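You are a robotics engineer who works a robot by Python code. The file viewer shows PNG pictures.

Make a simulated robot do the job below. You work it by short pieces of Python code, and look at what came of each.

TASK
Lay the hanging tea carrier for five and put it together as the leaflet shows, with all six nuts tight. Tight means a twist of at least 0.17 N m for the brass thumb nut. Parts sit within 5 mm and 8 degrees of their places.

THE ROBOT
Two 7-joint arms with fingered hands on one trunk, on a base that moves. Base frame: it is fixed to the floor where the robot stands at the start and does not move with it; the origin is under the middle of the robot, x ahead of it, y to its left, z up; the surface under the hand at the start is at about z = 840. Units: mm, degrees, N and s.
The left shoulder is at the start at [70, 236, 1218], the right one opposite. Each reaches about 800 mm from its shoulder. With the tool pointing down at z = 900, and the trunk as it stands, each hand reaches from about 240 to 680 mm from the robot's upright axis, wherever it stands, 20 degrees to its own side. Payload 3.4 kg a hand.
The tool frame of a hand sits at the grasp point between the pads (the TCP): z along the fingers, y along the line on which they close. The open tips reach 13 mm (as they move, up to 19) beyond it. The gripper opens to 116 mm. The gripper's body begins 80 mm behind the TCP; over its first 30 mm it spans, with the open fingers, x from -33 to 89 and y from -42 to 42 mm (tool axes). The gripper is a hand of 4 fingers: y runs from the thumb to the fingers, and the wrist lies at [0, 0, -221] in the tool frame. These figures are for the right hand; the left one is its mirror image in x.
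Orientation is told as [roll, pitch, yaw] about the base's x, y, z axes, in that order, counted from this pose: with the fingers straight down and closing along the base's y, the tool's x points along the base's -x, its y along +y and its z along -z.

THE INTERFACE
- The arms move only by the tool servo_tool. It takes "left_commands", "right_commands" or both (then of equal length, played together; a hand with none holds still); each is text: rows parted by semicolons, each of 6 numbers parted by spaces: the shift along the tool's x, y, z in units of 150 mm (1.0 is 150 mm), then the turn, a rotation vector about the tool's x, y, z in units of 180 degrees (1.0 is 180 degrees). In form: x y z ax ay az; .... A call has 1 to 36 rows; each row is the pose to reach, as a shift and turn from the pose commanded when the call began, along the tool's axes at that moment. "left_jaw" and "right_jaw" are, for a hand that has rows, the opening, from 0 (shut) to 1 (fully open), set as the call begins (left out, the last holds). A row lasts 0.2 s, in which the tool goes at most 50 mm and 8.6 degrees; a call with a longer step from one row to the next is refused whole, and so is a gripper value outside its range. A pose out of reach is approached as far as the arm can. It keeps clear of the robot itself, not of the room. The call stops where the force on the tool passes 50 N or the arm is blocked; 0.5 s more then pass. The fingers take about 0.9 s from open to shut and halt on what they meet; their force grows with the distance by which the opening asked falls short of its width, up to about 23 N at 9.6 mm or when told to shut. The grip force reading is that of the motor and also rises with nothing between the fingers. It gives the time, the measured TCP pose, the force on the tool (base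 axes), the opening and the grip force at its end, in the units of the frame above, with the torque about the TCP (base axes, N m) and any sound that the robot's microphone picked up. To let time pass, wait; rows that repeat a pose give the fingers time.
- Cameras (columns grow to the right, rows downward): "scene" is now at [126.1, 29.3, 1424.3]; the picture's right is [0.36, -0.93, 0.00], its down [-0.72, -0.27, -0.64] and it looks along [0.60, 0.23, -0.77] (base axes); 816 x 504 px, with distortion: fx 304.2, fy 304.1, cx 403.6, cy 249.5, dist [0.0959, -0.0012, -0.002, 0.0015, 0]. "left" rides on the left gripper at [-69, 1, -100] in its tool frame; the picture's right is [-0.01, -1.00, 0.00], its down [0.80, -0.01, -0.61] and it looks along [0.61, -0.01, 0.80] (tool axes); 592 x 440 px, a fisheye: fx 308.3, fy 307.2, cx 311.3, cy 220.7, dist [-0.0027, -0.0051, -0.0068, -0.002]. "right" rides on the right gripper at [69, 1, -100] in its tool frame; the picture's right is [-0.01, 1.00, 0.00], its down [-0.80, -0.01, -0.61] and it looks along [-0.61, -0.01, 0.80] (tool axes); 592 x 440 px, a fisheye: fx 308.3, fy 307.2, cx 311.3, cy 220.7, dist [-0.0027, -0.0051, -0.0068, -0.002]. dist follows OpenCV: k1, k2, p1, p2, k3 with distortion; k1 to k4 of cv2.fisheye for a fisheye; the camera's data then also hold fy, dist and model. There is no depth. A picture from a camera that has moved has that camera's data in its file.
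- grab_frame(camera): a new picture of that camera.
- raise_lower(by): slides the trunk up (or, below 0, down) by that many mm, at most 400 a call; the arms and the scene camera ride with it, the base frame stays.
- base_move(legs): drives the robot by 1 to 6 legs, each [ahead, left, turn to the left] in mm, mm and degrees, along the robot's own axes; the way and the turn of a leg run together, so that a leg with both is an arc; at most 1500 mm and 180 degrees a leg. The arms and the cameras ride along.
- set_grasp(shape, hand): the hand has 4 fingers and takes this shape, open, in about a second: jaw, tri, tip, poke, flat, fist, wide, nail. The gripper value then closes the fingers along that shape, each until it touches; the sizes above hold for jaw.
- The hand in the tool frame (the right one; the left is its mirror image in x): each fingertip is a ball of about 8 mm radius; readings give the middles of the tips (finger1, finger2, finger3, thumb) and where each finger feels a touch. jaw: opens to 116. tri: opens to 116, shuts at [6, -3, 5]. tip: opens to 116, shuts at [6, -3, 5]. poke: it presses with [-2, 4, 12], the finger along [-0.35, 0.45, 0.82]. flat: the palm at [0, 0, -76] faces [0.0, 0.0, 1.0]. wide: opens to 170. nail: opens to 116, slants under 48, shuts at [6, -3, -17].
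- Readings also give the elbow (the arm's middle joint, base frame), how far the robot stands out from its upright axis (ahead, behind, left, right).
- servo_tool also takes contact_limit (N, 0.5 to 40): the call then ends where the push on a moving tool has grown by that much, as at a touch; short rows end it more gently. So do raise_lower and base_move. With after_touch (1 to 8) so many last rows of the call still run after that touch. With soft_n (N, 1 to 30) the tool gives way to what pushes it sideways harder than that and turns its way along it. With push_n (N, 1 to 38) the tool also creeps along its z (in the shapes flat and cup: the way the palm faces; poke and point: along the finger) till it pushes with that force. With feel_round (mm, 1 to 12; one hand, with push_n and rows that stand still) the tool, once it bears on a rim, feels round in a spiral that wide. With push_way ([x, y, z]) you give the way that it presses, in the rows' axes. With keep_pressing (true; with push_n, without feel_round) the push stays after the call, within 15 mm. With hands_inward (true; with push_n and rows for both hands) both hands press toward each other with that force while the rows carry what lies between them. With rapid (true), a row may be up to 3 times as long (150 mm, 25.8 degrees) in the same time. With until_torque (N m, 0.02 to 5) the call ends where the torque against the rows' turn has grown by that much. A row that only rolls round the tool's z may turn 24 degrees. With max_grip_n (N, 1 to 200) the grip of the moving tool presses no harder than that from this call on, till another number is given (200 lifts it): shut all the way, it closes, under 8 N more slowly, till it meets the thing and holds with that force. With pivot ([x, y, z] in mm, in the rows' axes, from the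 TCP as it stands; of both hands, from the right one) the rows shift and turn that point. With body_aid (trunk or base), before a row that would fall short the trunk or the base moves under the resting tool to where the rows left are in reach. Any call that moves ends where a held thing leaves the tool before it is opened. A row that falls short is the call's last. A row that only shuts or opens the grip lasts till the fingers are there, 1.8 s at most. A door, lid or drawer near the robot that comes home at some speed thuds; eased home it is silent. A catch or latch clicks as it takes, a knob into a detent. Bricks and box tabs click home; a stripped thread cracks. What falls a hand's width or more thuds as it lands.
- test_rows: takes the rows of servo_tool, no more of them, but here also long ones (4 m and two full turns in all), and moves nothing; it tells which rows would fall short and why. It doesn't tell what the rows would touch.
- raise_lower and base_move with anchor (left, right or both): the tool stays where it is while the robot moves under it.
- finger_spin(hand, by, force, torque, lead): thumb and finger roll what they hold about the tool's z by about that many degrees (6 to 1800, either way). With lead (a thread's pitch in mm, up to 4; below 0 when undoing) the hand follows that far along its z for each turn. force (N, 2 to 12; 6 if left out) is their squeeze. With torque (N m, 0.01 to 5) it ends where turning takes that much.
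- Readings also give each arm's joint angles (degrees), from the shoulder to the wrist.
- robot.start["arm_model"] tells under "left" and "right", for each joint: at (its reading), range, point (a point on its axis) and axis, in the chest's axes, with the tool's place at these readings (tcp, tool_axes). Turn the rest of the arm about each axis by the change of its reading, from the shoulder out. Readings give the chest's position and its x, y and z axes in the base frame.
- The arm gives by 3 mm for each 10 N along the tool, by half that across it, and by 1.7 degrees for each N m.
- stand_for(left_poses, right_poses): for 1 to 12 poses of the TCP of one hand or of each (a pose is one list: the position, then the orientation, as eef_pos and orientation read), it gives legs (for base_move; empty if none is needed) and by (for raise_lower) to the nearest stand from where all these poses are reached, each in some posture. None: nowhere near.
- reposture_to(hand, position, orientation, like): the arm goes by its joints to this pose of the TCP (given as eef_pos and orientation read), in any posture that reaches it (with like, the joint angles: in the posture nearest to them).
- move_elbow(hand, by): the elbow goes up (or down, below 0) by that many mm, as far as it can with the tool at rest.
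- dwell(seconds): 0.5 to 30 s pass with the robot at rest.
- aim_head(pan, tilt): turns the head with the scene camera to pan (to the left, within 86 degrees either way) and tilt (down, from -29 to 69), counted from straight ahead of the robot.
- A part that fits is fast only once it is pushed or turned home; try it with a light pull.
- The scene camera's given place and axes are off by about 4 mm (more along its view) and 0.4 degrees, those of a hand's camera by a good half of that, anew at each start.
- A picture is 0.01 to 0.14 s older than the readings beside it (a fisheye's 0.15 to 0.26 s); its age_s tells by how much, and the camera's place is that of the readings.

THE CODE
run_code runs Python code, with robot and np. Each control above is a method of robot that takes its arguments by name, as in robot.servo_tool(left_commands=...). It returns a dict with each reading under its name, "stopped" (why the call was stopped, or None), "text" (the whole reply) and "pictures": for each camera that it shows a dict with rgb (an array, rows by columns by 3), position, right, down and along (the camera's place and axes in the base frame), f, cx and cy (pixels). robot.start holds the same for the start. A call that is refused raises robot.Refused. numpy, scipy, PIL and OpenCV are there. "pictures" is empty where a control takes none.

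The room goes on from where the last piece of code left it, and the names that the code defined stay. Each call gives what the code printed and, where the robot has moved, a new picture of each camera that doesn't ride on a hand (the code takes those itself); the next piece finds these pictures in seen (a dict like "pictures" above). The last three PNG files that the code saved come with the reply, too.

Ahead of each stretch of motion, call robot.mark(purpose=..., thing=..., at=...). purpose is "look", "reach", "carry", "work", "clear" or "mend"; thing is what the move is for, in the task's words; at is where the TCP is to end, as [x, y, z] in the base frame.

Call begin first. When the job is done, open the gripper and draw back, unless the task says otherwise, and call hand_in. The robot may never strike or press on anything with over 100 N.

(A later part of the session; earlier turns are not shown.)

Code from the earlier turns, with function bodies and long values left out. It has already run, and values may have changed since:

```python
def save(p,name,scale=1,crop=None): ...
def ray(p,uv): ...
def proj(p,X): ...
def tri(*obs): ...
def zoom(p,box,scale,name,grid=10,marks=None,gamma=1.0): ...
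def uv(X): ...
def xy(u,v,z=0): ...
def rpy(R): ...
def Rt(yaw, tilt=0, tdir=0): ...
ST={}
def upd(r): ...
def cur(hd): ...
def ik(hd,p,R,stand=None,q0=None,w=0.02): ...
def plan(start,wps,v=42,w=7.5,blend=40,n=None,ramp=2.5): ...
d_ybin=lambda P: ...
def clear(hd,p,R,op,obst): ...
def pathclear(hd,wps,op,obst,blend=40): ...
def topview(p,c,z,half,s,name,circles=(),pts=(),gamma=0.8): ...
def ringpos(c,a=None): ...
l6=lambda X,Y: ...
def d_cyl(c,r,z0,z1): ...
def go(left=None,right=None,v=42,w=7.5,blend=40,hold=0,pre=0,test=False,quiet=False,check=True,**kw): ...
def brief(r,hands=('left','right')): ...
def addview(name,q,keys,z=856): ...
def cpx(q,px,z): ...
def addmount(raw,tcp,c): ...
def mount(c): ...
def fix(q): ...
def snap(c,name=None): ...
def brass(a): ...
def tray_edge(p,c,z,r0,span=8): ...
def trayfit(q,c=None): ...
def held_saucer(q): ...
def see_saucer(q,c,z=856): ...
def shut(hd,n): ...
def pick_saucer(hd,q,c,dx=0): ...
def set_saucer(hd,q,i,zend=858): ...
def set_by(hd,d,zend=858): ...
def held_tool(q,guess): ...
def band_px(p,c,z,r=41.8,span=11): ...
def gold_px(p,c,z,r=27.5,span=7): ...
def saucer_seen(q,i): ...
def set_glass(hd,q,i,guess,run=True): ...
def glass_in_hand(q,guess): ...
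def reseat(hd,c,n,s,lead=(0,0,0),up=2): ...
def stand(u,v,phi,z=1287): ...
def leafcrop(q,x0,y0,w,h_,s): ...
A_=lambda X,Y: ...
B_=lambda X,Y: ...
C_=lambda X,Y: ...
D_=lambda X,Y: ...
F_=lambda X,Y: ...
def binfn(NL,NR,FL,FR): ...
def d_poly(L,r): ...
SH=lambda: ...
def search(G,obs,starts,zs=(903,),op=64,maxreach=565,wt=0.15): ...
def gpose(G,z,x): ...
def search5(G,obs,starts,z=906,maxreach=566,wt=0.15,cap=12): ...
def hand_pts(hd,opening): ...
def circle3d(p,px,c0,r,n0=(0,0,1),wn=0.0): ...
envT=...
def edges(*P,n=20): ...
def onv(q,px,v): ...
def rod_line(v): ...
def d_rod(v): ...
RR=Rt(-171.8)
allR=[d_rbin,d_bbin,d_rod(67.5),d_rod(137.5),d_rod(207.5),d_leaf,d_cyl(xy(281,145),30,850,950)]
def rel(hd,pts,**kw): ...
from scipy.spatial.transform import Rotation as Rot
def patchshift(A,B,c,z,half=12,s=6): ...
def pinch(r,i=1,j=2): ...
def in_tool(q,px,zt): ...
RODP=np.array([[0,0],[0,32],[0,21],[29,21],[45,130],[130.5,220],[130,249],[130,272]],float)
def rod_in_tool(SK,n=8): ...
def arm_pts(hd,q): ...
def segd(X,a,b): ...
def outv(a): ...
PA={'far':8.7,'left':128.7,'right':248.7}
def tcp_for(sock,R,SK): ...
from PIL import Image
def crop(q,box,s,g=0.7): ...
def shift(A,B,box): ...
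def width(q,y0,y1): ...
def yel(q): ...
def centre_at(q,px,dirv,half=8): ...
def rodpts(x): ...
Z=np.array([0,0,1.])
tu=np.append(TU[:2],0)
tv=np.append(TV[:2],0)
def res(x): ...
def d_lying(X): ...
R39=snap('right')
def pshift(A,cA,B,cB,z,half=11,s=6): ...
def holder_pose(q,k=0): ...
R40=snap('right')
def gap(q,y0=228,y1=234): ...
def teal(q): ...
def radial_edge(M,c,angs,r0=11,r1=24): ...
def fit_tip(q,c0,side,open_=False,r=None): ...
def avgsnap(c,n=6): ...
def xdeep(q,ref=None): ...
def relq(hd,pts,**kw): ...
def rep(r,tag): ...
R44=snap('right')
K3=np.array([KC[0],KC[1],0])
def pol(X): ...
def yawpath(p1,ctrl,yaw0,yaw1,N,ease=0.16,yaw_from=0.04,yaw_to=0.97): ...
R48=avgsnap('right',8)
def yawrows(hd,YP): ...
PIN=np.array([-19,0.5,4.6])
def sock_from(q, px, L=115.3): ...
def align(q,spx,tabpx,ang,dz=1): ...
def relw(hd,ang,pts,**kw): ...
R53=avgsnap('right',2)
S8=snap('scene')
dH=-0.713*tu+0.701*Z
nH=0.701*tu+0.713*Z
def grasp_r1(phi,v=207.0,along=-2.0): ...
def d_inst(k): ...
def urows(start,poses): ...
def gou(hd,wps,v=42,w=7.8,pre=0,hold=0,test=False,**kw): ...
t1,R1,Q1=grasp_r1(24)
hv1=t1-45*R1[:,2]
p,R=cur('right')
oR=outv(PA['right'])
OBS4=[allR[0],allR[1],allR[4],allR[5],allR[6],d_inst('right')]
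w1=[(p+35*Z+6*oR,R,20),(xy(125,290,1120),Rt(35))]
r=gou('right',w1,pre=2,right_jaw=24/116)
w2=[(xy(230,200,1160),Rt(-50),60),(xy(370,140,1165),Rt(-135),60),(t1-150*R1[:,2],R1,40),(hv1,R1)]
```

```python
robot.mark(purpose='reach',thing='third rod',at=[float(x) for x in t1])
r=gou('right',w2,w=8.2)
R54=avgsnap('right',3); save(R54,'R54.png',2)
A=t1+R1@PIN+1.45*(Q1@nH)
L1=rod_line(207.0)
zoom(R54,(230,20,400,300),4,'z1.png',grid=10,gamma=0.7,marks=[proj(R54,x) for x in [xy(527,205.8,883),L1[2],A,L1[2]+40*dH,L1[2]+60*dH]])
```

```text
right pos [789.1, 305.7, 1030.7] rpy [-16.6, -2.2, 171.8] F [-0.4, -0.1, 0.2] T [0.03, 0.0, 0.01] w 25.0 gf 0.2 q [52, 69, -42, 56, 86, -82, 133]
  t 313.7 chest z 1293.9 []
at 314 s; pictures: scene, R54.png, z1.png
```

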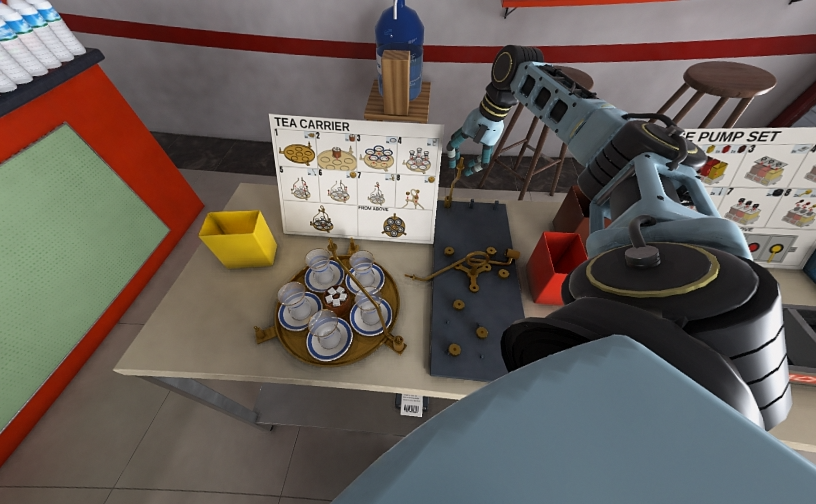

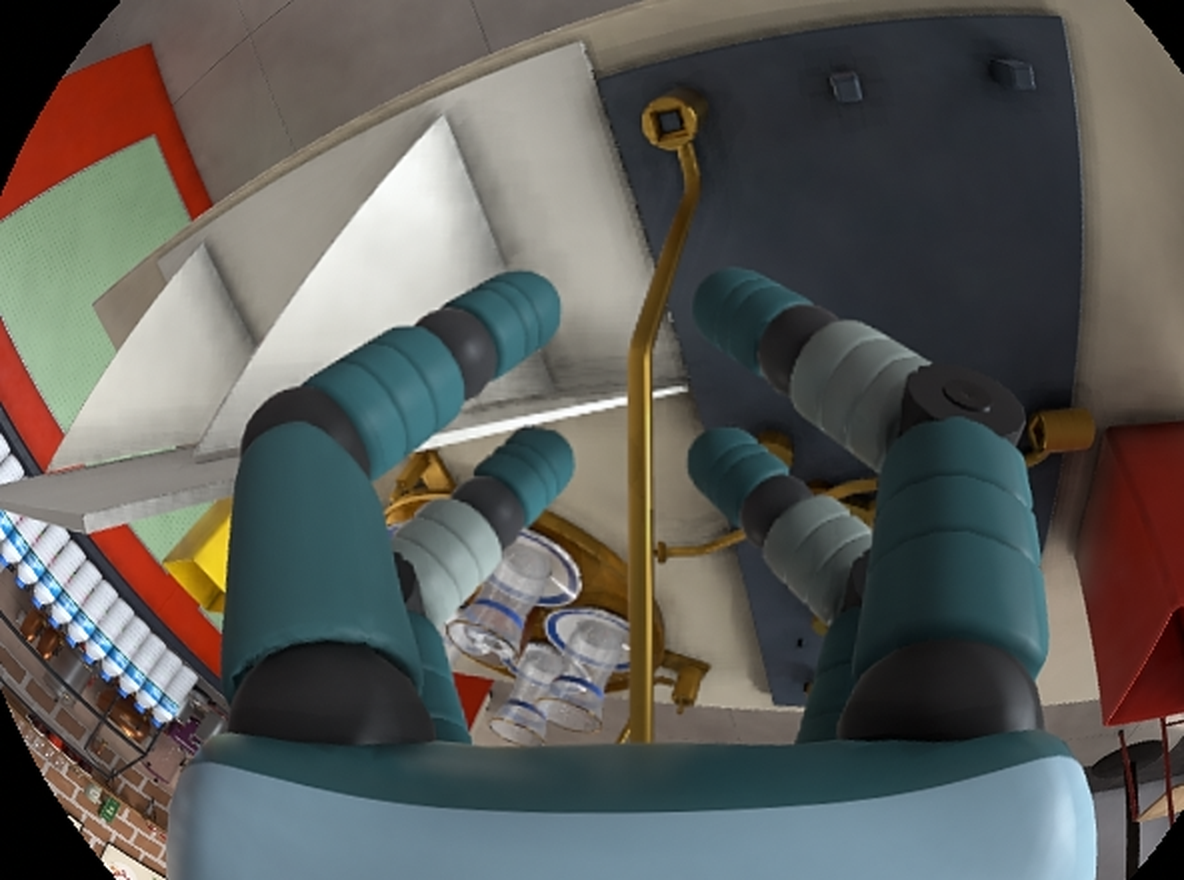

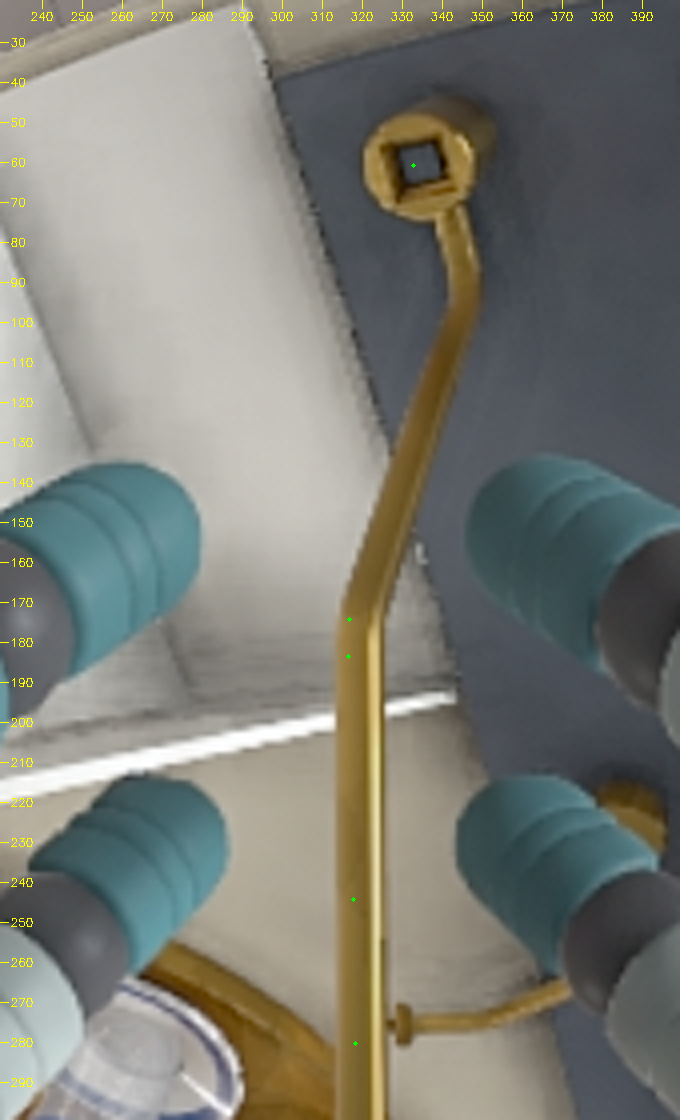

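```python
t1,R1,Q1=grasp_r1(24,205.5); t1=t1-1.7*R1[:,1]+0.3*(Q1@nH)
p,R=cur('right'); d=R.T@(t1-p); print(d)
r=rel('right',[tuple(d*f) for f in (0.07,0.27,0.55,0.82,0.96,1,1)],right_jaw=16/116,max_grip_n=7)
R55=avgsnap('right',3)
def r1_check(q):
    p,R=q['tcp']
    # rod's v from the diagonal's centre line, socket's u from its hole
    c,w=centre_at(q,(315.5,262),(0,1),14); dr=np.asarray(ray(q,c)).reshape(3); o=np.array(q['position'])
    b1=xy(477,0,979); s=((b1-o)@nH)/(dr@nH); v=uv(o+s*dr)[1]
    return c,w,v
c,w,v=r1_check(R55); print(c,w,v)
p,R=cur('right'); b1=xy(477,v,979); rel_=R.T@(b1-p); print('bend1 in tool',rel_, 'offset', (rel_-PIN)@np.array([0.701,0,-0.713]))
p,R=R44['tcp']; rel_=R.T@(xy(477-0.5,135,979)-p); print('r2 ref',rel_,(rel_-PIN)@np.array([0.701,0,-0.713]))
zoom(R55,(280,40,420,280),4,'z1.png',grid=10,gamma=0.7,marks=[proj(R55,xy(527,204.7,883))])
print(proj(R55,xy(527,204.7,883)), proj(R44,xy(526.9,135.1,883)))
zoom(R55,(340,40,400,100),15,'z2.png',grid=10,gamma=0.7,marks=[proj(R55,xy(527,204.7,883))])
```

```text
[-2.1  2.4 44.9]
right pos [785.8, 316.7, 987.7] rpy [-16.6, -2.2, 171.8] F [0.2, 0.1, -0.7] T [0.0, -0.04, -0.02] w 16.1 gf 0.1 q [49, 66, -42, 53, 86, -78, 132]
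  t 315.3 chest z 1293.9 []
[316.4 262. ] 16.199999999999942 205.88540697049652
bend1 in tool [-13.8   2.1   9. ] offset 0.5239471267637886
r2 ref [-13.1   2.6   9.5] 0.5853858380367046
[[335.7  64.5]] [[314.6  66.2]]
at 315 s; pictures: scene, z1.png, z2.png
```

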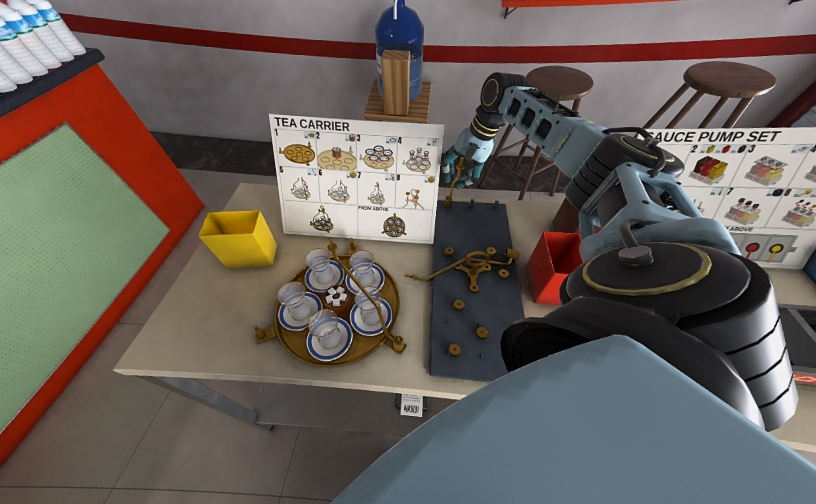

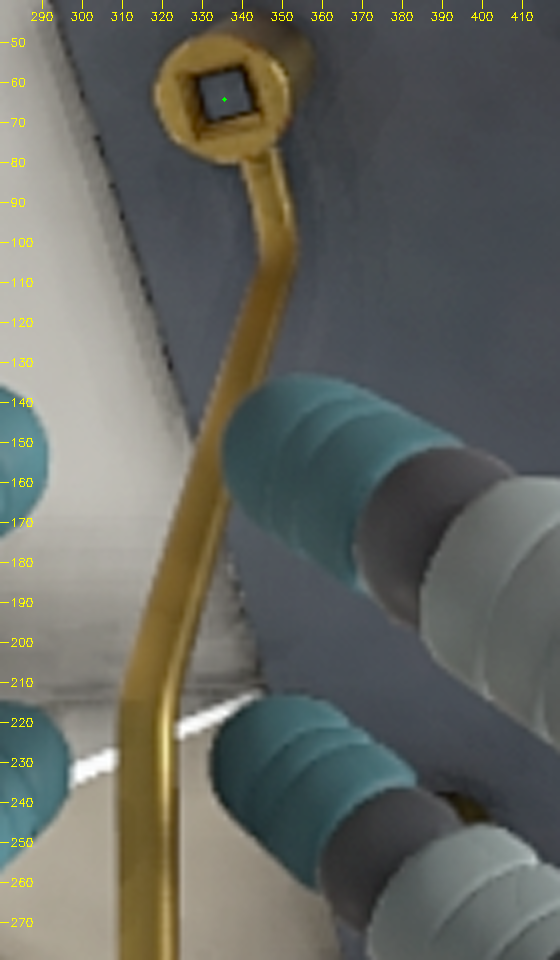

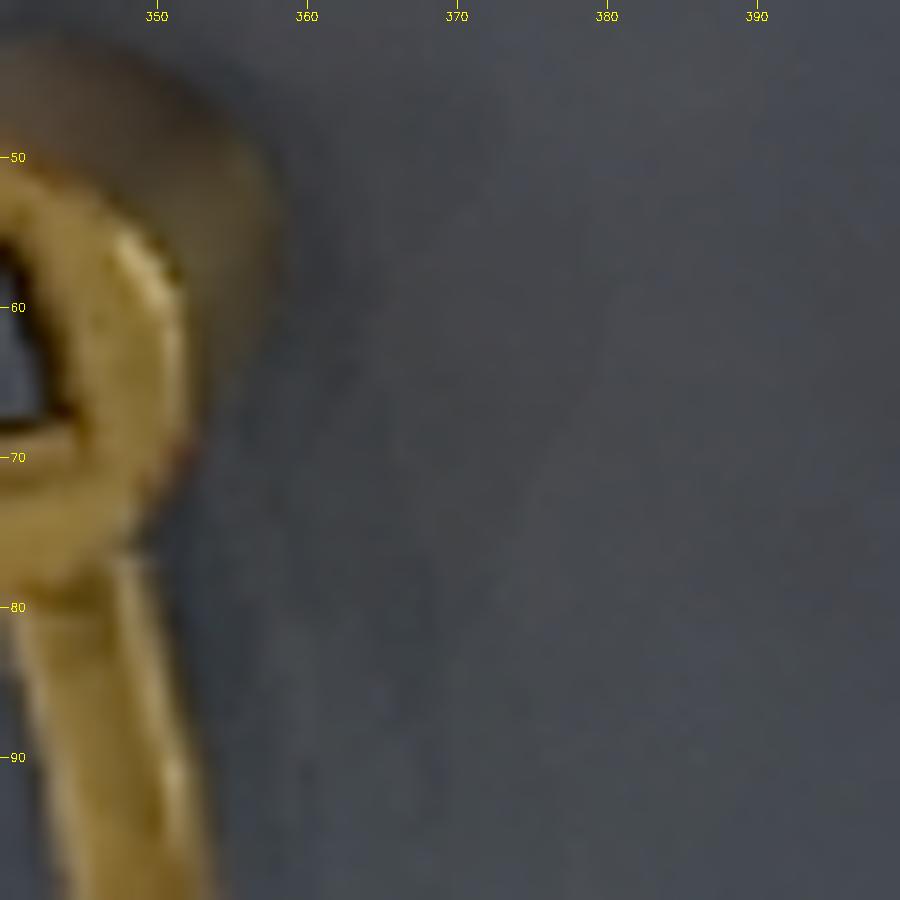

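```python
r=relq('right',[(0,0.3,0)]*7,right_jaw=0.0,max_grip_n=7)
print(r['right_finger_force'],pinch(r),gap(snap('right')))
r=relq('right',[(0,0,0)]*3,max_grip_n=18)
F,R56=rep(r,'shut'); print(r['right_fingertips'],r.get('right_touch'),r['time'])
R56=avgsnap('right',4); print(gap(R56), fit_tip(R56,(296,231),-1,r=17.7),fit_tip(R56,(332,231),1,r=17.7))
Image.fromarray(np.hstack([crop(q,(275,200,355,270),8) for q in (R56,R48)])).save('z1.png')
```

```text
7.4 [0.35, -0.08] 7.89
shut z 986.8 Fu 0.81 Fv -0.11 Fz -0.11 last [1.0, 0.2, -0.2] gf 17.8 [-1.35, -0.5] {'yc': 7.49, 'gap': 4.02, 'x': 0.59, 'dy': 1.32}
[[19.0, 4.1, 3.0], [-19.2, 7.7, 3.7], [-18.8, -8.2, 4.2], [18.8, -6.5, 2.8]] [None, [-19.7, 3.2, 5.1], [-18.8, -2.8, 4.9], None] 317.9
4.06 (array([295.6, 232.2,  17.7]), np.float64(-49.0), 0.26) (array([333.2, 231.7,  17.7]), np.float64(231.8), 0.38)
at 318 s; pictures: scene, z1.png
```

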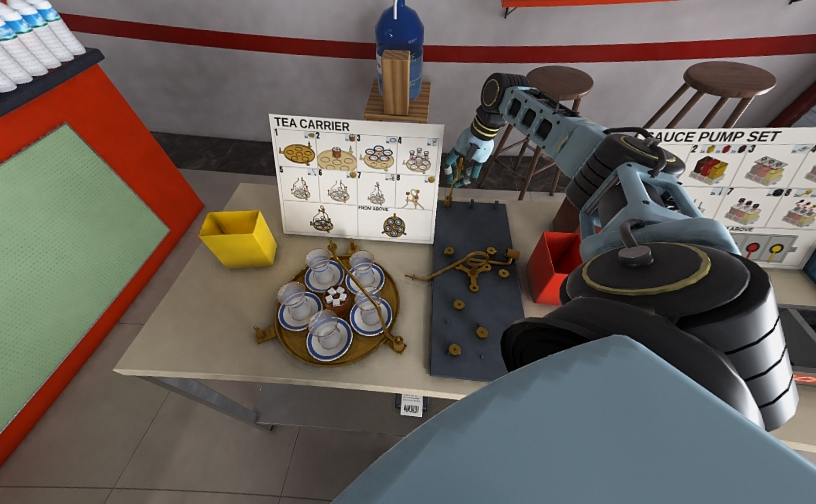

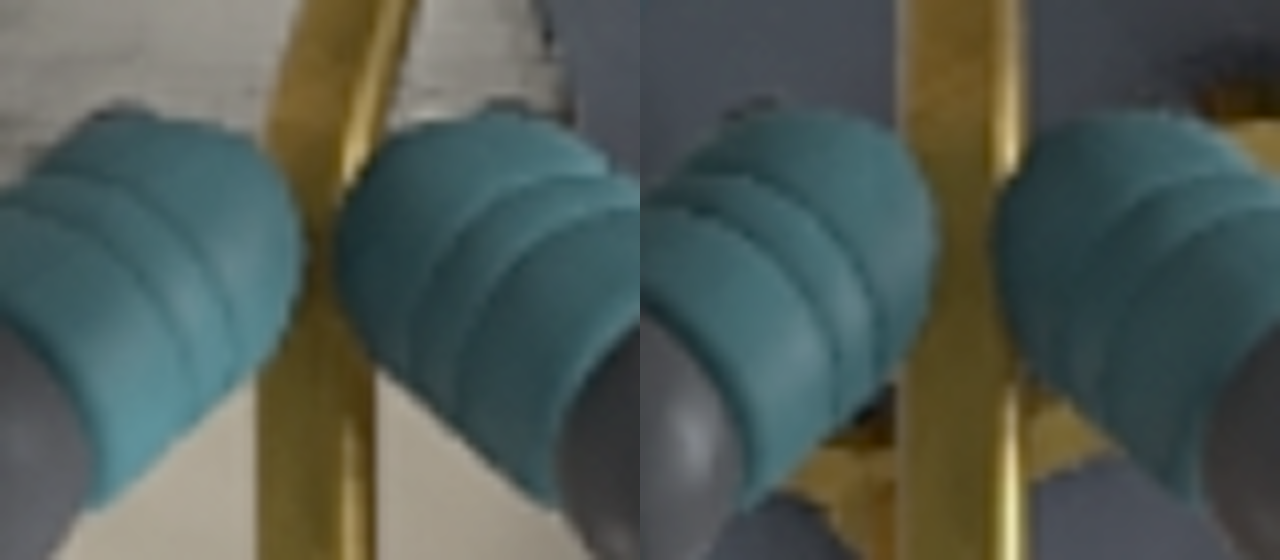

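```python
nT=np.array([0.701,0,-0.713])
r=relq('right',[(0,0,0)]+[tuple(-1.6*nT)]*3,max_grip_n=3)
print(r['right_finger_force'],pinch(r),gap(snap('right')),r.get('right_mean force'))
r=relq('right',[(0,0,0)]*4,max_grip_n=18)
F,R57=rep(r,'shut'); print(r['right_fingertips'],r.get('right_touch'),r['time'])
R57=avgsnap('right',4); print(gap(R57), fit_tip(R57,(296,231),-1,r=17.7),fit_tip(R57,(332,231),1,r=17.7))
Image.fromarray(np.hstack([crop(q,(275,200,355,270),8) for q in (R57,R48)])).save('z1.png')
```

```text
3.7 [0.99, -0.63] 9.75 [1.32, -0.25, 1.89]
shut z 986.0 Fu 1.68 Fv -0.30 Fz 1.52 last [1.8, -0.3, 0.5] gf 18.6 [-0.5, -0.43] {'yc': 7.45, 'gap': 4.77, 'x': 0.95, 'dy': 1.92}
[[19.1, 4.2, 3.1], [-18.8, 8.3, 4.1], [-19.3, -8.6, 4.0], [19.3, -5.9, 3.0]] [None, [-19.0, 3.5, 4.6], [-18.9, -4.0, 5.0], None] 320.3
4.81 (array([294.6, 232.2,  17.7]), np.float64(-49.4), 0.25) (array([332.7, 231.9,  17.7]), np.float64(230.0), 0.38)
at 320 s; pictures: scene, z1.png
```

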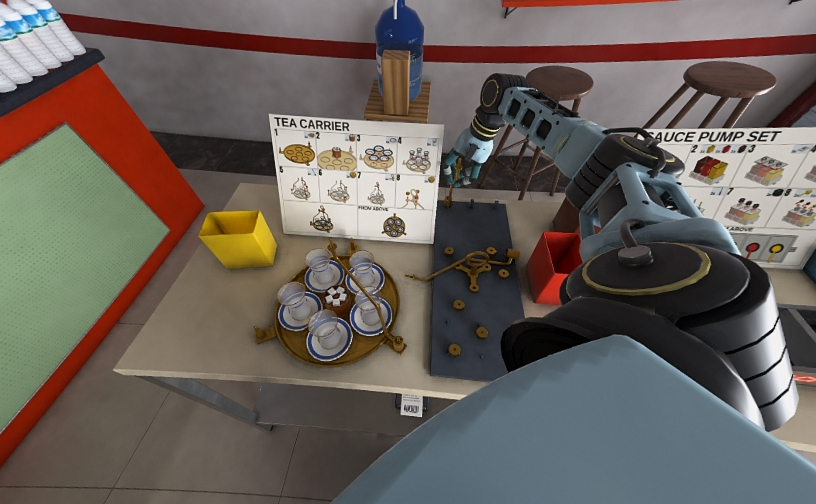

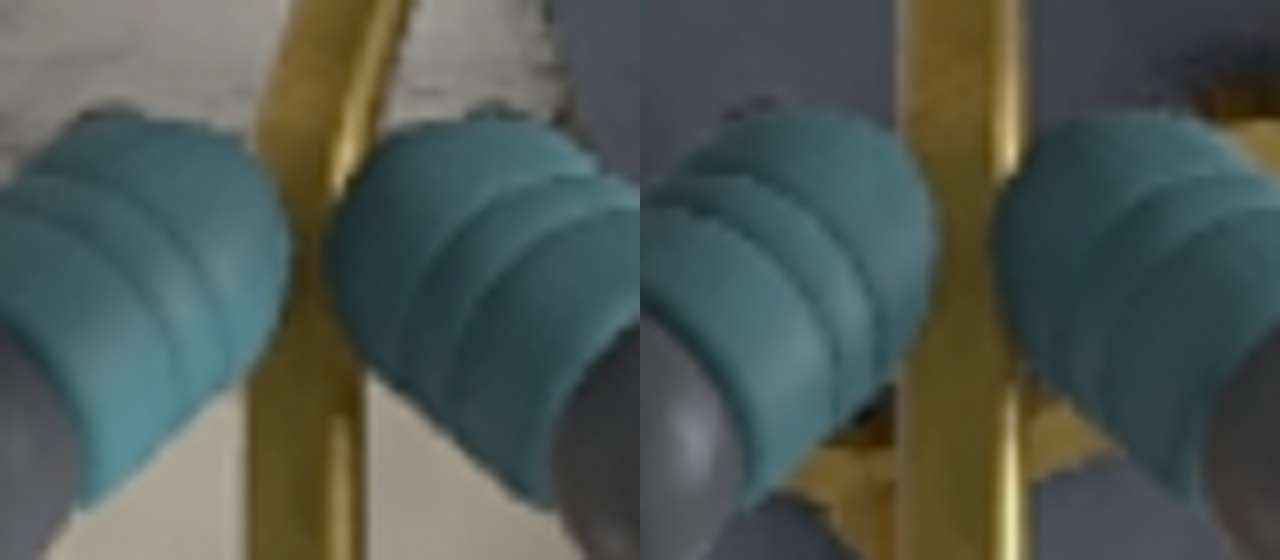

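```python
r=relq('right',[(0,0,0)]+[tuple(-1.0*nT)]*3,max_grip_n=2)
print(r['right_finger_force'],pinch(r),gap(snap('right')),r.get('right_mean force'))
r=relq('right',[(0,0,0)]*4,max_grip_n=18)
F,R57=rep(r,'shut'); print(r['right_fingertips'],r.get('right_touch'),r['time'])
R57=avgsnap('right',4); print(gap(R57), fit_tip(R57,(296,231),-1,r=17.7),fit_tip(R57,(332,231),1,r=17.7))
Image.fromarray(np.hstack([crop(q,(275,200,355,270),8) for q in (R57,R48)])).save('z1.png')
```

```text
2.4 [0.21, -0.49] 10.89 [1.82, -0.17, 1.95]
shut z 985.8 Fu 1.81 Fv -0.46 Fz 1.11 last [2.1, 0.3, 0.2] gf 18.1 [-0.35, 0.57] {'yc': 7.51, 'gap': 7.11, 'x': 1.74, 'dy': 0.95}
[[18.9, 4.5, 2.6], [-18.4, 8.4, 3.7], [-18.8, -7.7, 4.9], [18.6, -5.6, 3.3]] [None, [-19.1, 2.7, 3.5], [-18.7, -3.2, 4.2], None] 322.5
7.05 (array([293.7, 231.6,  17.7]), np.float64(-48.5), 0.26) (array([332.4, 231.6,  17.7]), np.float64(228.6), 0.29)
at 323 s; pictures: scene, z1.png
```

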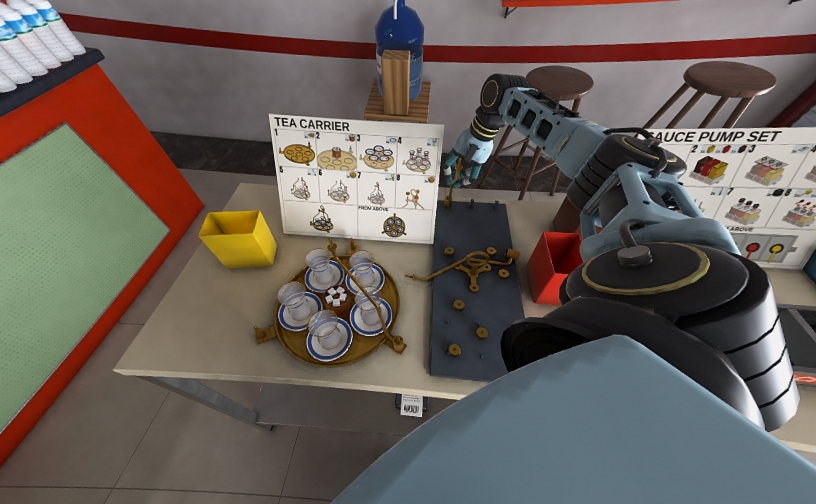

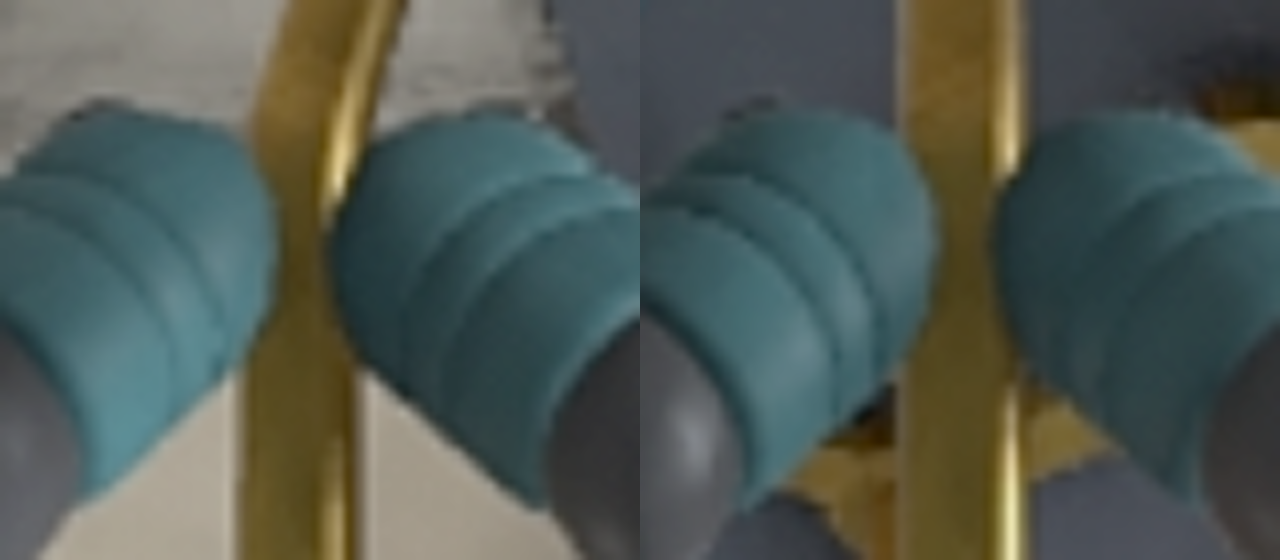

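```python
robot.mark(purpose='carry',thing='third rod',at=[float(x) for x in K3+140*outv(PA['left'])+np.array([0,0,1050.])])
r=relw('right',8.2,[(2.3,0,0.8),(5.0,0,2.3),(5.6,0,5.5),(5.6,0,12),(5.6,0,20),(5.6,0,29),(5.6,0,38),(5.6,0,44),(5.6,0,46)])
brief(r,('right',)); print(pinch(r))
R58=avgsnap('right',4); print(gap(R58), fit_tip(R58,(295,231),-1,r=17.7),fit_tip(R58,(332,231),1,r=17.7))
zoom(R58,(305,40,375,110),13,'z1.png',grid=10,gamma=0.7)
save(R58,'R58.png',2)
```

```text
right pos [789.2, 317.4, 1031.1] rpy [-16.6, -2.2, 171.7] F [0.3, 0.1, -0.8] T [0.01, -0.01, -0.03] w 1.6 gf 18.1 q [54, 66, -41, 55, 84, -84, 133]
  t 324.8 chest z 1293.9 ['right_touch: [-, [-19.3, 2.5, 5.3], [-18.8, -4.1, 4.3], -]']
[-1.77, 0.43]
5.21 (array([293.2, 231.7,  17.7]), np.float64(-45.6), 0.38) (array([332.8, 231.7,  17.7]), np.float64(228.4), 0.32)
at 325 s; pictures: scene, z1.png, R58.png
```

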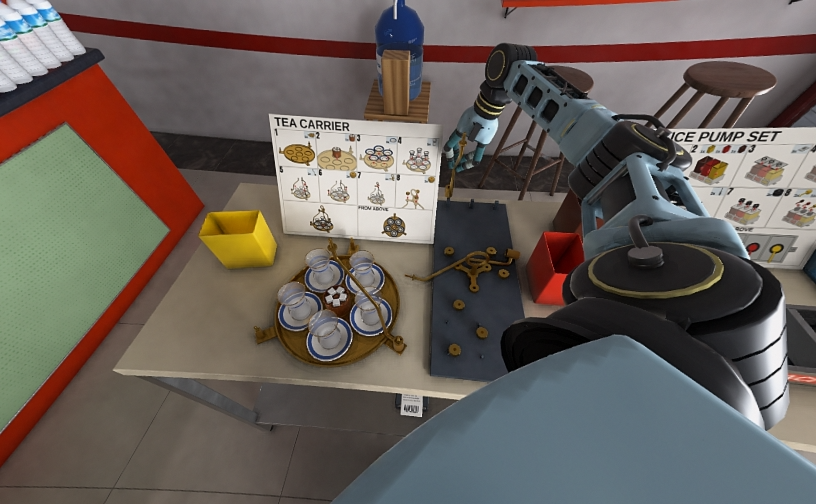

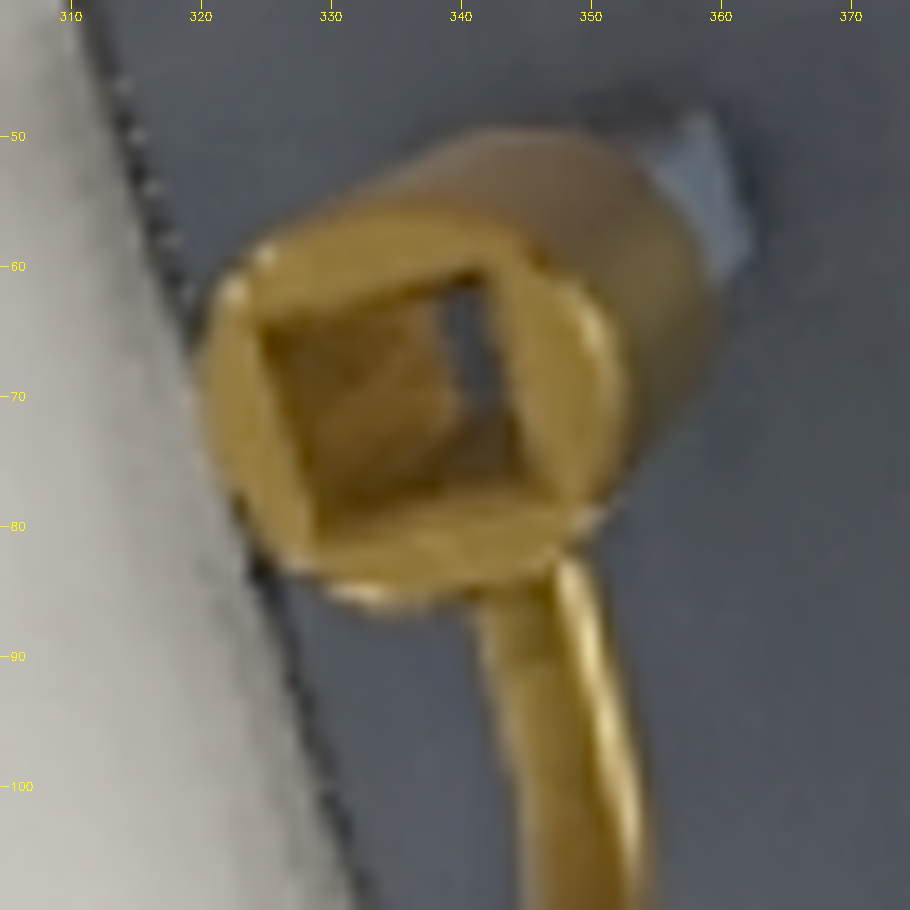

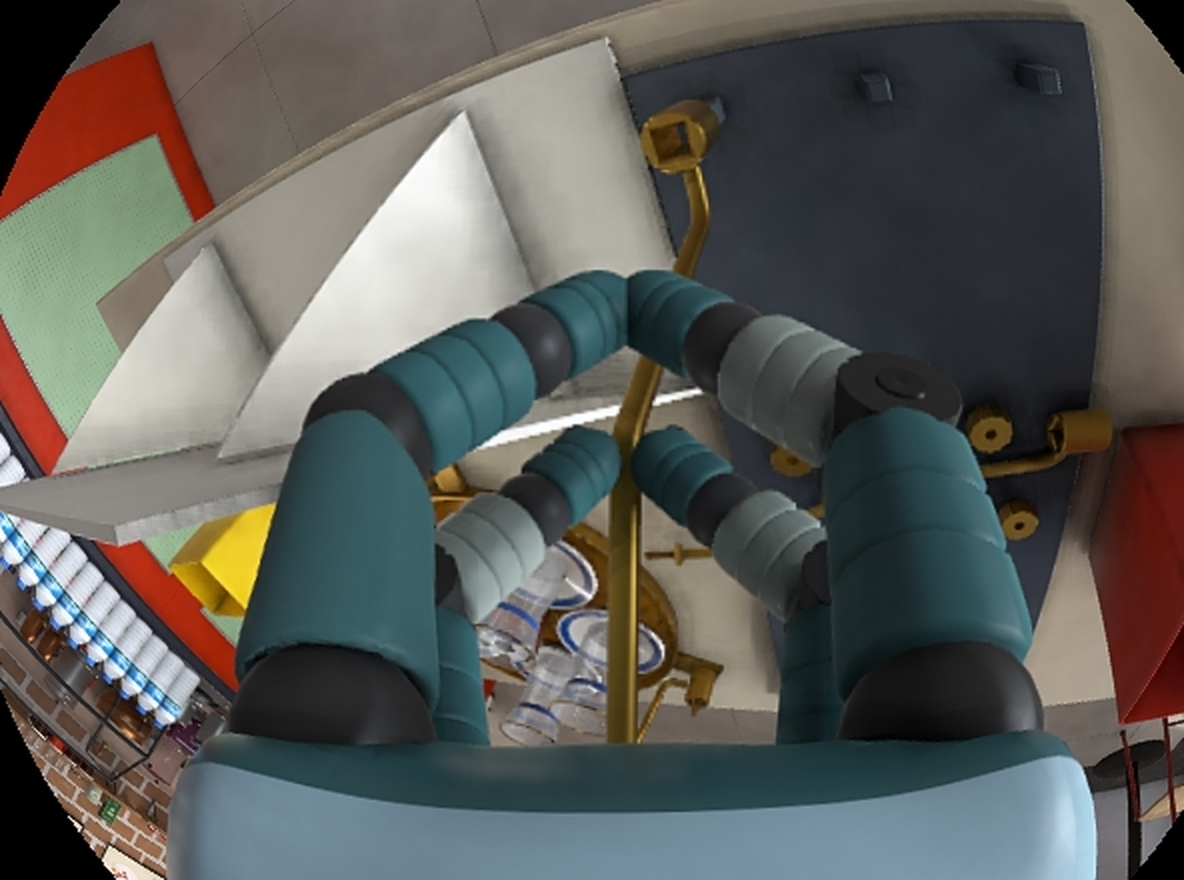

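```python
R59=avgsnap('right',8); print(gap(R59),np.round([gap(x) for x in R59['all']],2))
r=robot.dwell(seconds=1.5); upd(r); print(r['time'],r.get('right_mean force'),pinch(r))
R60=avgsnap('right',8); print(gap(R60),np.round([gap(x) for x in R60['all']],2))
print('socket',shift(R59,R60,(322,56,352,86)),'L',shift(R59,R60,(274,222,303,250)),'R',shift(R59,R60,(325,222,354,250)))
Image.fromarray(np.hstack([crop(q,(275,200,355,270),8) for q in (R59,R60)])).save('z1.png')
```

```text
5.16 [5.2 5.2 5.2 5.2 5.1 5.2 5.2 5.2]
326.3 [-0.15, -0.08, -1.58] [-1.49, -0.14]
5.03 [5.  5.  5.1 5.1 5.1 5.1 5.  5. ]
socket (array([0.7, 0.6]), 0.966) L (array([ 0., -0.]), 1.0) R (array([-0.,  0.]), 1.0)
at 326 s; pictures: scene, z1.png
```

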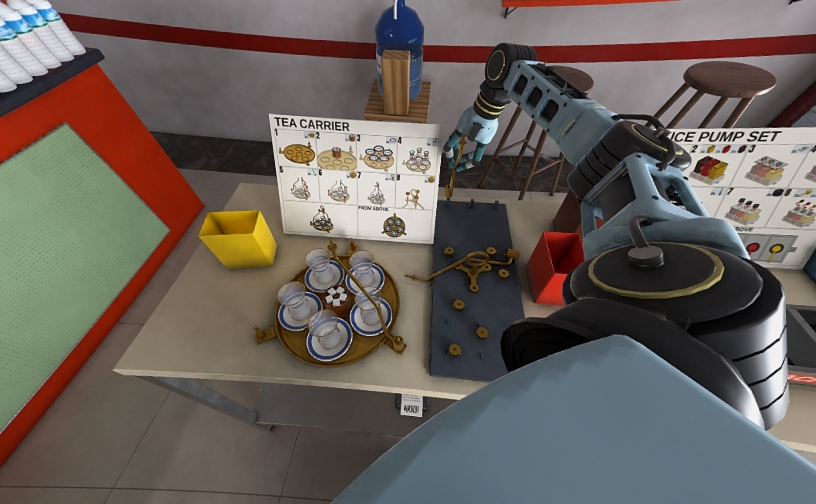

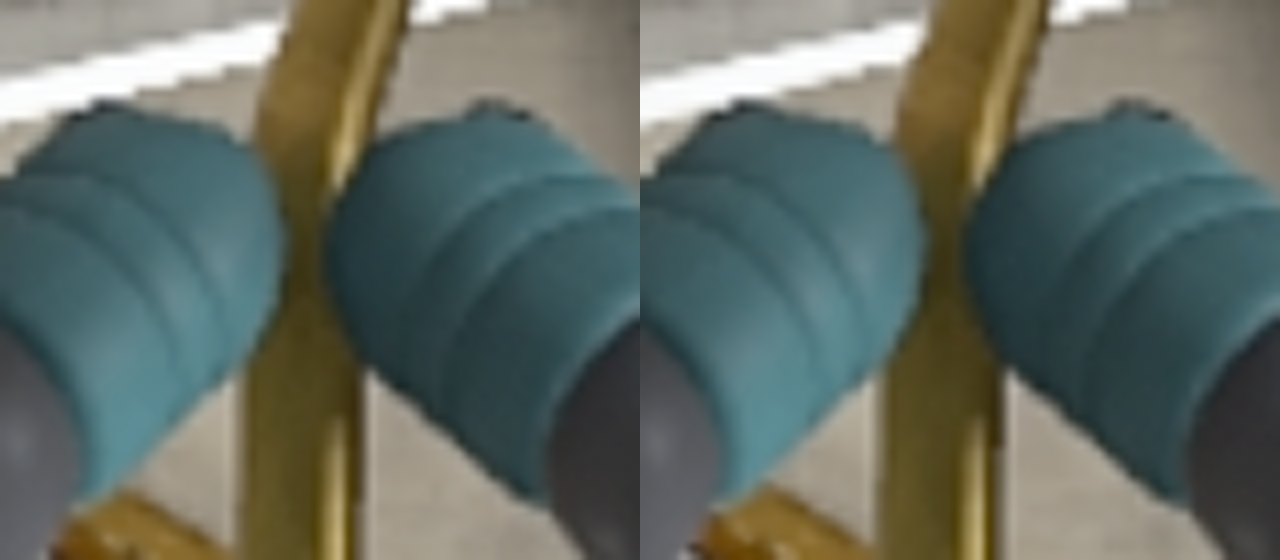

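```python
p,R=R57['tcp']; Lp=np.linalg.norm(p+R@PIN-xy(527,204.7,883))+0.3; print(Lp)
p,R=cur('right')
def sock_top(q,px,L):
    P=np.array([in_tool(q,px,z) for z in (80,125)]); s=np.linspace(0,1,901); X=P[0]+(P[1]-P[0])*s[:,None]
    return X[np.argmin(abs(np.linalg.norm(X-PIN,axis=1)-L))]
T0=sock_top(R58,(336.5,70.3),Lp); print(T0,np.round(uv(p+R@T0),1), np.round(uv(p+R@PIN),1))
# rod frame in tool: columns inward, side, up
RodT=R.T@np.column_stack([-tu,np.cross(Z,-tu),Z]); B0=T0-31*RodT[:,2]
rt=np.vstack([np.linspace(B0+RodT@np.array([RODP[i][0],0,RODP[i][1]]),B0+RodT@np.array([RODP[i+1][0],0,RODP[i+1][1]]),8) for i in range(len(RODP)-1)])
Rz=lambda a:Rot.from_euler('z',a,degrees=True).as_matrix()
dY=PA['left']-8.2; RL=Rz(dY)@R
PO={k:K3+173*outv(a) for k,a in PA.items()}; PO['left']=K3+171*outv(128.4)
hovL=PO['left']+912*Z-4*outv(PA['left'])-RL@B0; top_=hovL.copy(); top_[2]=1112
print(np.round(uv(hovL),1))
YP,L=yawpath(p,[np.array([p[0],p[1],1100]),xy(460,175,1118),xy(350,190,1116),xy(265,400,1114),xy(200,560,1114),top_,hovL],0,dY,36,ease=0.2,yaw_from=0.15,yaw_to=0.92)
PL=[(a,Rz(b)@R) for a,b in YP]
PP=np.array([p]+[a for a,b in YP]); print(L,'acc',np.round(np.linalg.norm(np.diff(PP,2,axis=0),axis=1)/40,2).max())
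q=np.array(ST['right_joint angles']); OBS5=[allR[5],allR[6],d_inst('right'),d_ybin]
for (pp,RRr) in PL[1::2]:
    q,e=ik('right',pp,RRr,None,q); A=arm_pts('right',q); X=pp+rt@RRr.T
    Xi=np.array([K3+40*outv(PA['right'])+1118*Z])
    print(np.round(uv(pp)),np.round(q),round(e,2),'fa',round(segd(X,A[3],A[5]).min()),round(segd(Xi,A[3],A[5]).min()),'rod',[round(float(np.min(o(X)))) for o in OBS5],round(min(float(np.min(o(X))) for o in envT)),'hand',np.round(clear('right',pp,RRr,0,OBS5)))
fin=hovL-66*Z+4*outv(PA['left']); print(ik('right',fin,RL,None,q))
cmd=urows((p,R),PL); print(robot.test_rows(right_commands=cmd)['text'][:300])
print(robot.test_rows(right_commands=urows((p,R),PL[3::4]+[(fin,RL)]))['text'][:300])
```

```text
114.308141361584
[ 34.   17.1 104.6] [526.5 206.3 924.8] [ 475.8  208.  1027.3]
[ 105.3  580.2 1049.3]
705.5242945478357 acc 0.33
[ 494.  202. 1034.] [ 54.  66. -41.  54.  84. -84. 133.] 0.0 fa 121 410 rod [44, 185, 322, 487] 291 hand [ 18. 176. 366. 466.]
[ 493.  201. 1053.] [ 56.  67. -41.  56.  83. -86. 134.] 0.0 fa 120 414 rod [44, 191, 324, 491] 296 hand [ 21. 186. 365. 471.]
[ 486.  197. 1089.] [ 58.  70. -40.  60.  84. -91. 137.] 0.0 fa 118 427 rod [49, 187, 329, 495] 301 hand [ 42. 201. 364. 484.]
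[ 449.  184. 1113.] [ 53.  80. -40.  74.  93. -90. 140.] 0.01 fa 120 451 rod [60, 154, 325, 497] 287 hand [ 79. 191. 344. 495.]
[ 401.  189. 1116.] [ 50.  89. -43.  87. 102. -86. 137.] 0.01 fa 121 445 rod [54, 113, 308, 481] 253 hand [110. 170. 303. 485.]
[ 360.  216. 1116.] [ 49.  90. -43.  95. 104. -86. 135.] 0.0 fa 119 412 rod [60, 95, 276, 442] 208 hand [133. 162. 256. 457.]
[ 331.  255. 1116.] [ 51.  84. -43.  99. 101. -90. 133.] 0.0 fa 114 374 rod [85, 108, 234, 393] 156 hand [151. 168. 210. 415.]
[ 308.  298. 1115.] [ 55.  75. -44.  99.  98. -95. 130.] 0.0 fa 107 338 rod [107, 140, 189, 342] 106 hand [168. 185. 167. 369.]
[ 288.  343. 1115.] [ 60.  65. -46.  96.  94. -99. 126.] 0.0 fa 98 306 rod [128, 180, 147, 291] 63 hand [180. 211. 126. 324.]
[ 270.  389. 1114.] [  65.   55.  -50.   91.   91. -103.  121.] 0.0 fa 88 275 rod [148, 224, 110, 241] 43 hand [193. 242.  92. 281.]
[ 251.  434. 1114.] [  69.   45.  -53.   84.   89. -105.  114.] 0.0 fa 77 245 rod [168, 270, 82, 195] 46 hand [206. 277.  67. 241.]
[ 230.  478. 1114.] [  73.   35.  -56.   75.   87. -107.  106.] 0.0 fa 67 218 rod [190, 315, 71, 155] 41 hand [223. 317.  57. 209.]
[ 204.  520. 1114.] [  77.   24.  -59.   66.   85. -108.   97.] 0.01 fa 58 194 rod [217, 355, 70, 130] 49 hand [246. 359.  68. 183.]
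[ 169.  553. 1113.] [  79.   15.  -62.   59.   84. -108.   89.] 0.0 fa 54 176 rod [251, 384, 78, 136] 42 hand [278. 396.  88. 177.]
[ 127.  574. 1101.] [  79.    9.  -64.   56.   84. -108.   84.] 0.0 fa 55 160 rod [285, 402, 83, 168] 47 hand [305. 422. 108. 180.]
[ 108.  580. 1070.] [  77.    6.  -66.   56.   82. -106.   80.] 0.0 fa 62 139 rod [289, 396, 71, 183] 32 hand [304. 425. 113. 167.]
[ 105.  580. 1052.] [  75.    6.  -67.   56.   82. -104.   79.] 0.0 fa 66 127 rod [285, 389, 63, 185] 19 hand [296. 422. 109. 156.]
[ 105.  580. 1049.] [  75.    6.  -67.   56.   81. -104.   79.] 0.0 fa 66 125 rod [284, 387, 62, 185] 16 hand [294. 422. 108. 155.]
(array([ 69.8,   3.9, -70.5,  49.8,  78.5, -96.8,  74.9]), 0.002719393174200211)
every row is in reach
right fingertips at the last pose, as now bent (base frame): [[346.0, 655.0, 1047.0], [364.0, 621.0, 1046.0], [348.0, 615.0, 1050.0], [337.0, 652.0, 1050.0]]
every row is in reach
right fingertips at the last pose, as now bent (base frame): [[343.0, 659.0, 981.0], [361.0, 625.0, 980.0], [346.0, 619.0, 984.0], [334.0, 655.0, 984.0]]
at 326 s; pictures: scene
```

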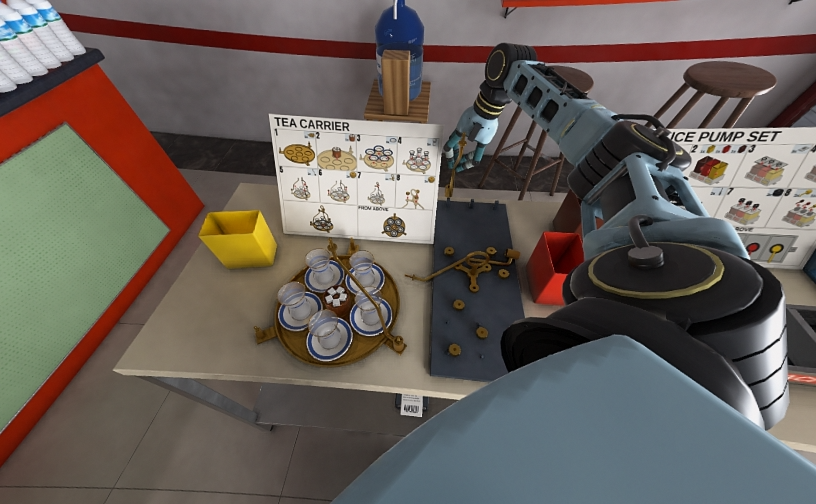

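```python
robot.mark(purpose='carry',thing='third rod',at=[float(x) for x in hovL])
r=robot.raise_lower(by=45); upd(r); brief(r,('right',)); print(pinch(r)); assert pinch(r) is not None
q_=snap('right'); print('gap',gap(q_))
p,R=cur('right'); RL=Rz(dY)@R
hovL=PO['left']+912*Z-3*outv(PA['left'])-RL@B0; top_=hovL.copy(); top_[2]=1106
YP,L=yawpath(p,[np.array([p[0],p[1],1100]),xy(460,175,1114),xy(350,190,1112),xy(265,400,1108),xy(200,560,1106),top_,hovL],0,dY,33,ease=0.2,yaw_from=0.1,yaw_to=0.92)
PL=[(a,Rz(b)@R) for a,b in YP]
q=np.array(ST['right_joint angles']); fa=[]; cl=[]
for (pp,RRr) in PL:
    q,e=ik('right',pp,RRr,None,q); A=arm_pts('right',q); X=pp+rt@RRr.T; fa.append(segd(X,A[3],A[5]).min()); cl.append(min(float(np.min(o(X))) for o in OBS5+envT))
print(min(fa),min(cl)); assert min(fa)>60 and min(cl)>12
cmd=urows((p,R),PL); t=robot.test_rows(right_commands=cmd)['text']; assert t.startswith('every row'),t
r=robot.servo_tool(right_commands=cmd); upd(r); brief(r,('right',)); print(r['stopped'],pinch(r))
R61=avgsnap('right',4); save(R61,'R61.png',2); print(gap(R61))
zoom(R61,(310,15,390,105),11,'z1.png',grid=10,gamma=0.7)
```

```text
right pos [789.2, 317.5, 1076.7] rpy [-16.6, -2.2, 171.8] F [-0.6, -0.4, -1.2] T [-0.05, 0.01, -0.01] w 1.6 gf 17.9 q [55, 67, -44, 55, 86, -83, 133]
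  t 327.6 chest z 1337.3 ['right_touch: [-, [-19.5, 2.9, 5.2], [-19.3, -3.3, 4.4], -]']
[-1.84, 0.01]
gap 4.93
63.8406644139098 15.5761973643242
right pos [349.0, 639.2, 1051.5] rpy [-16.5, -2.2, -67.7] F [0.2, 0.6, 0.3] T [-0.02, 0.0, 0.0] w 0.7 gf 17.7 q [70, 6, -66, 55, 77, -101, 77]
  t 335.2 chest z 1336.6 []
None None
0.0
at 335 s; pictures: scene, R61.png, z1.png
```

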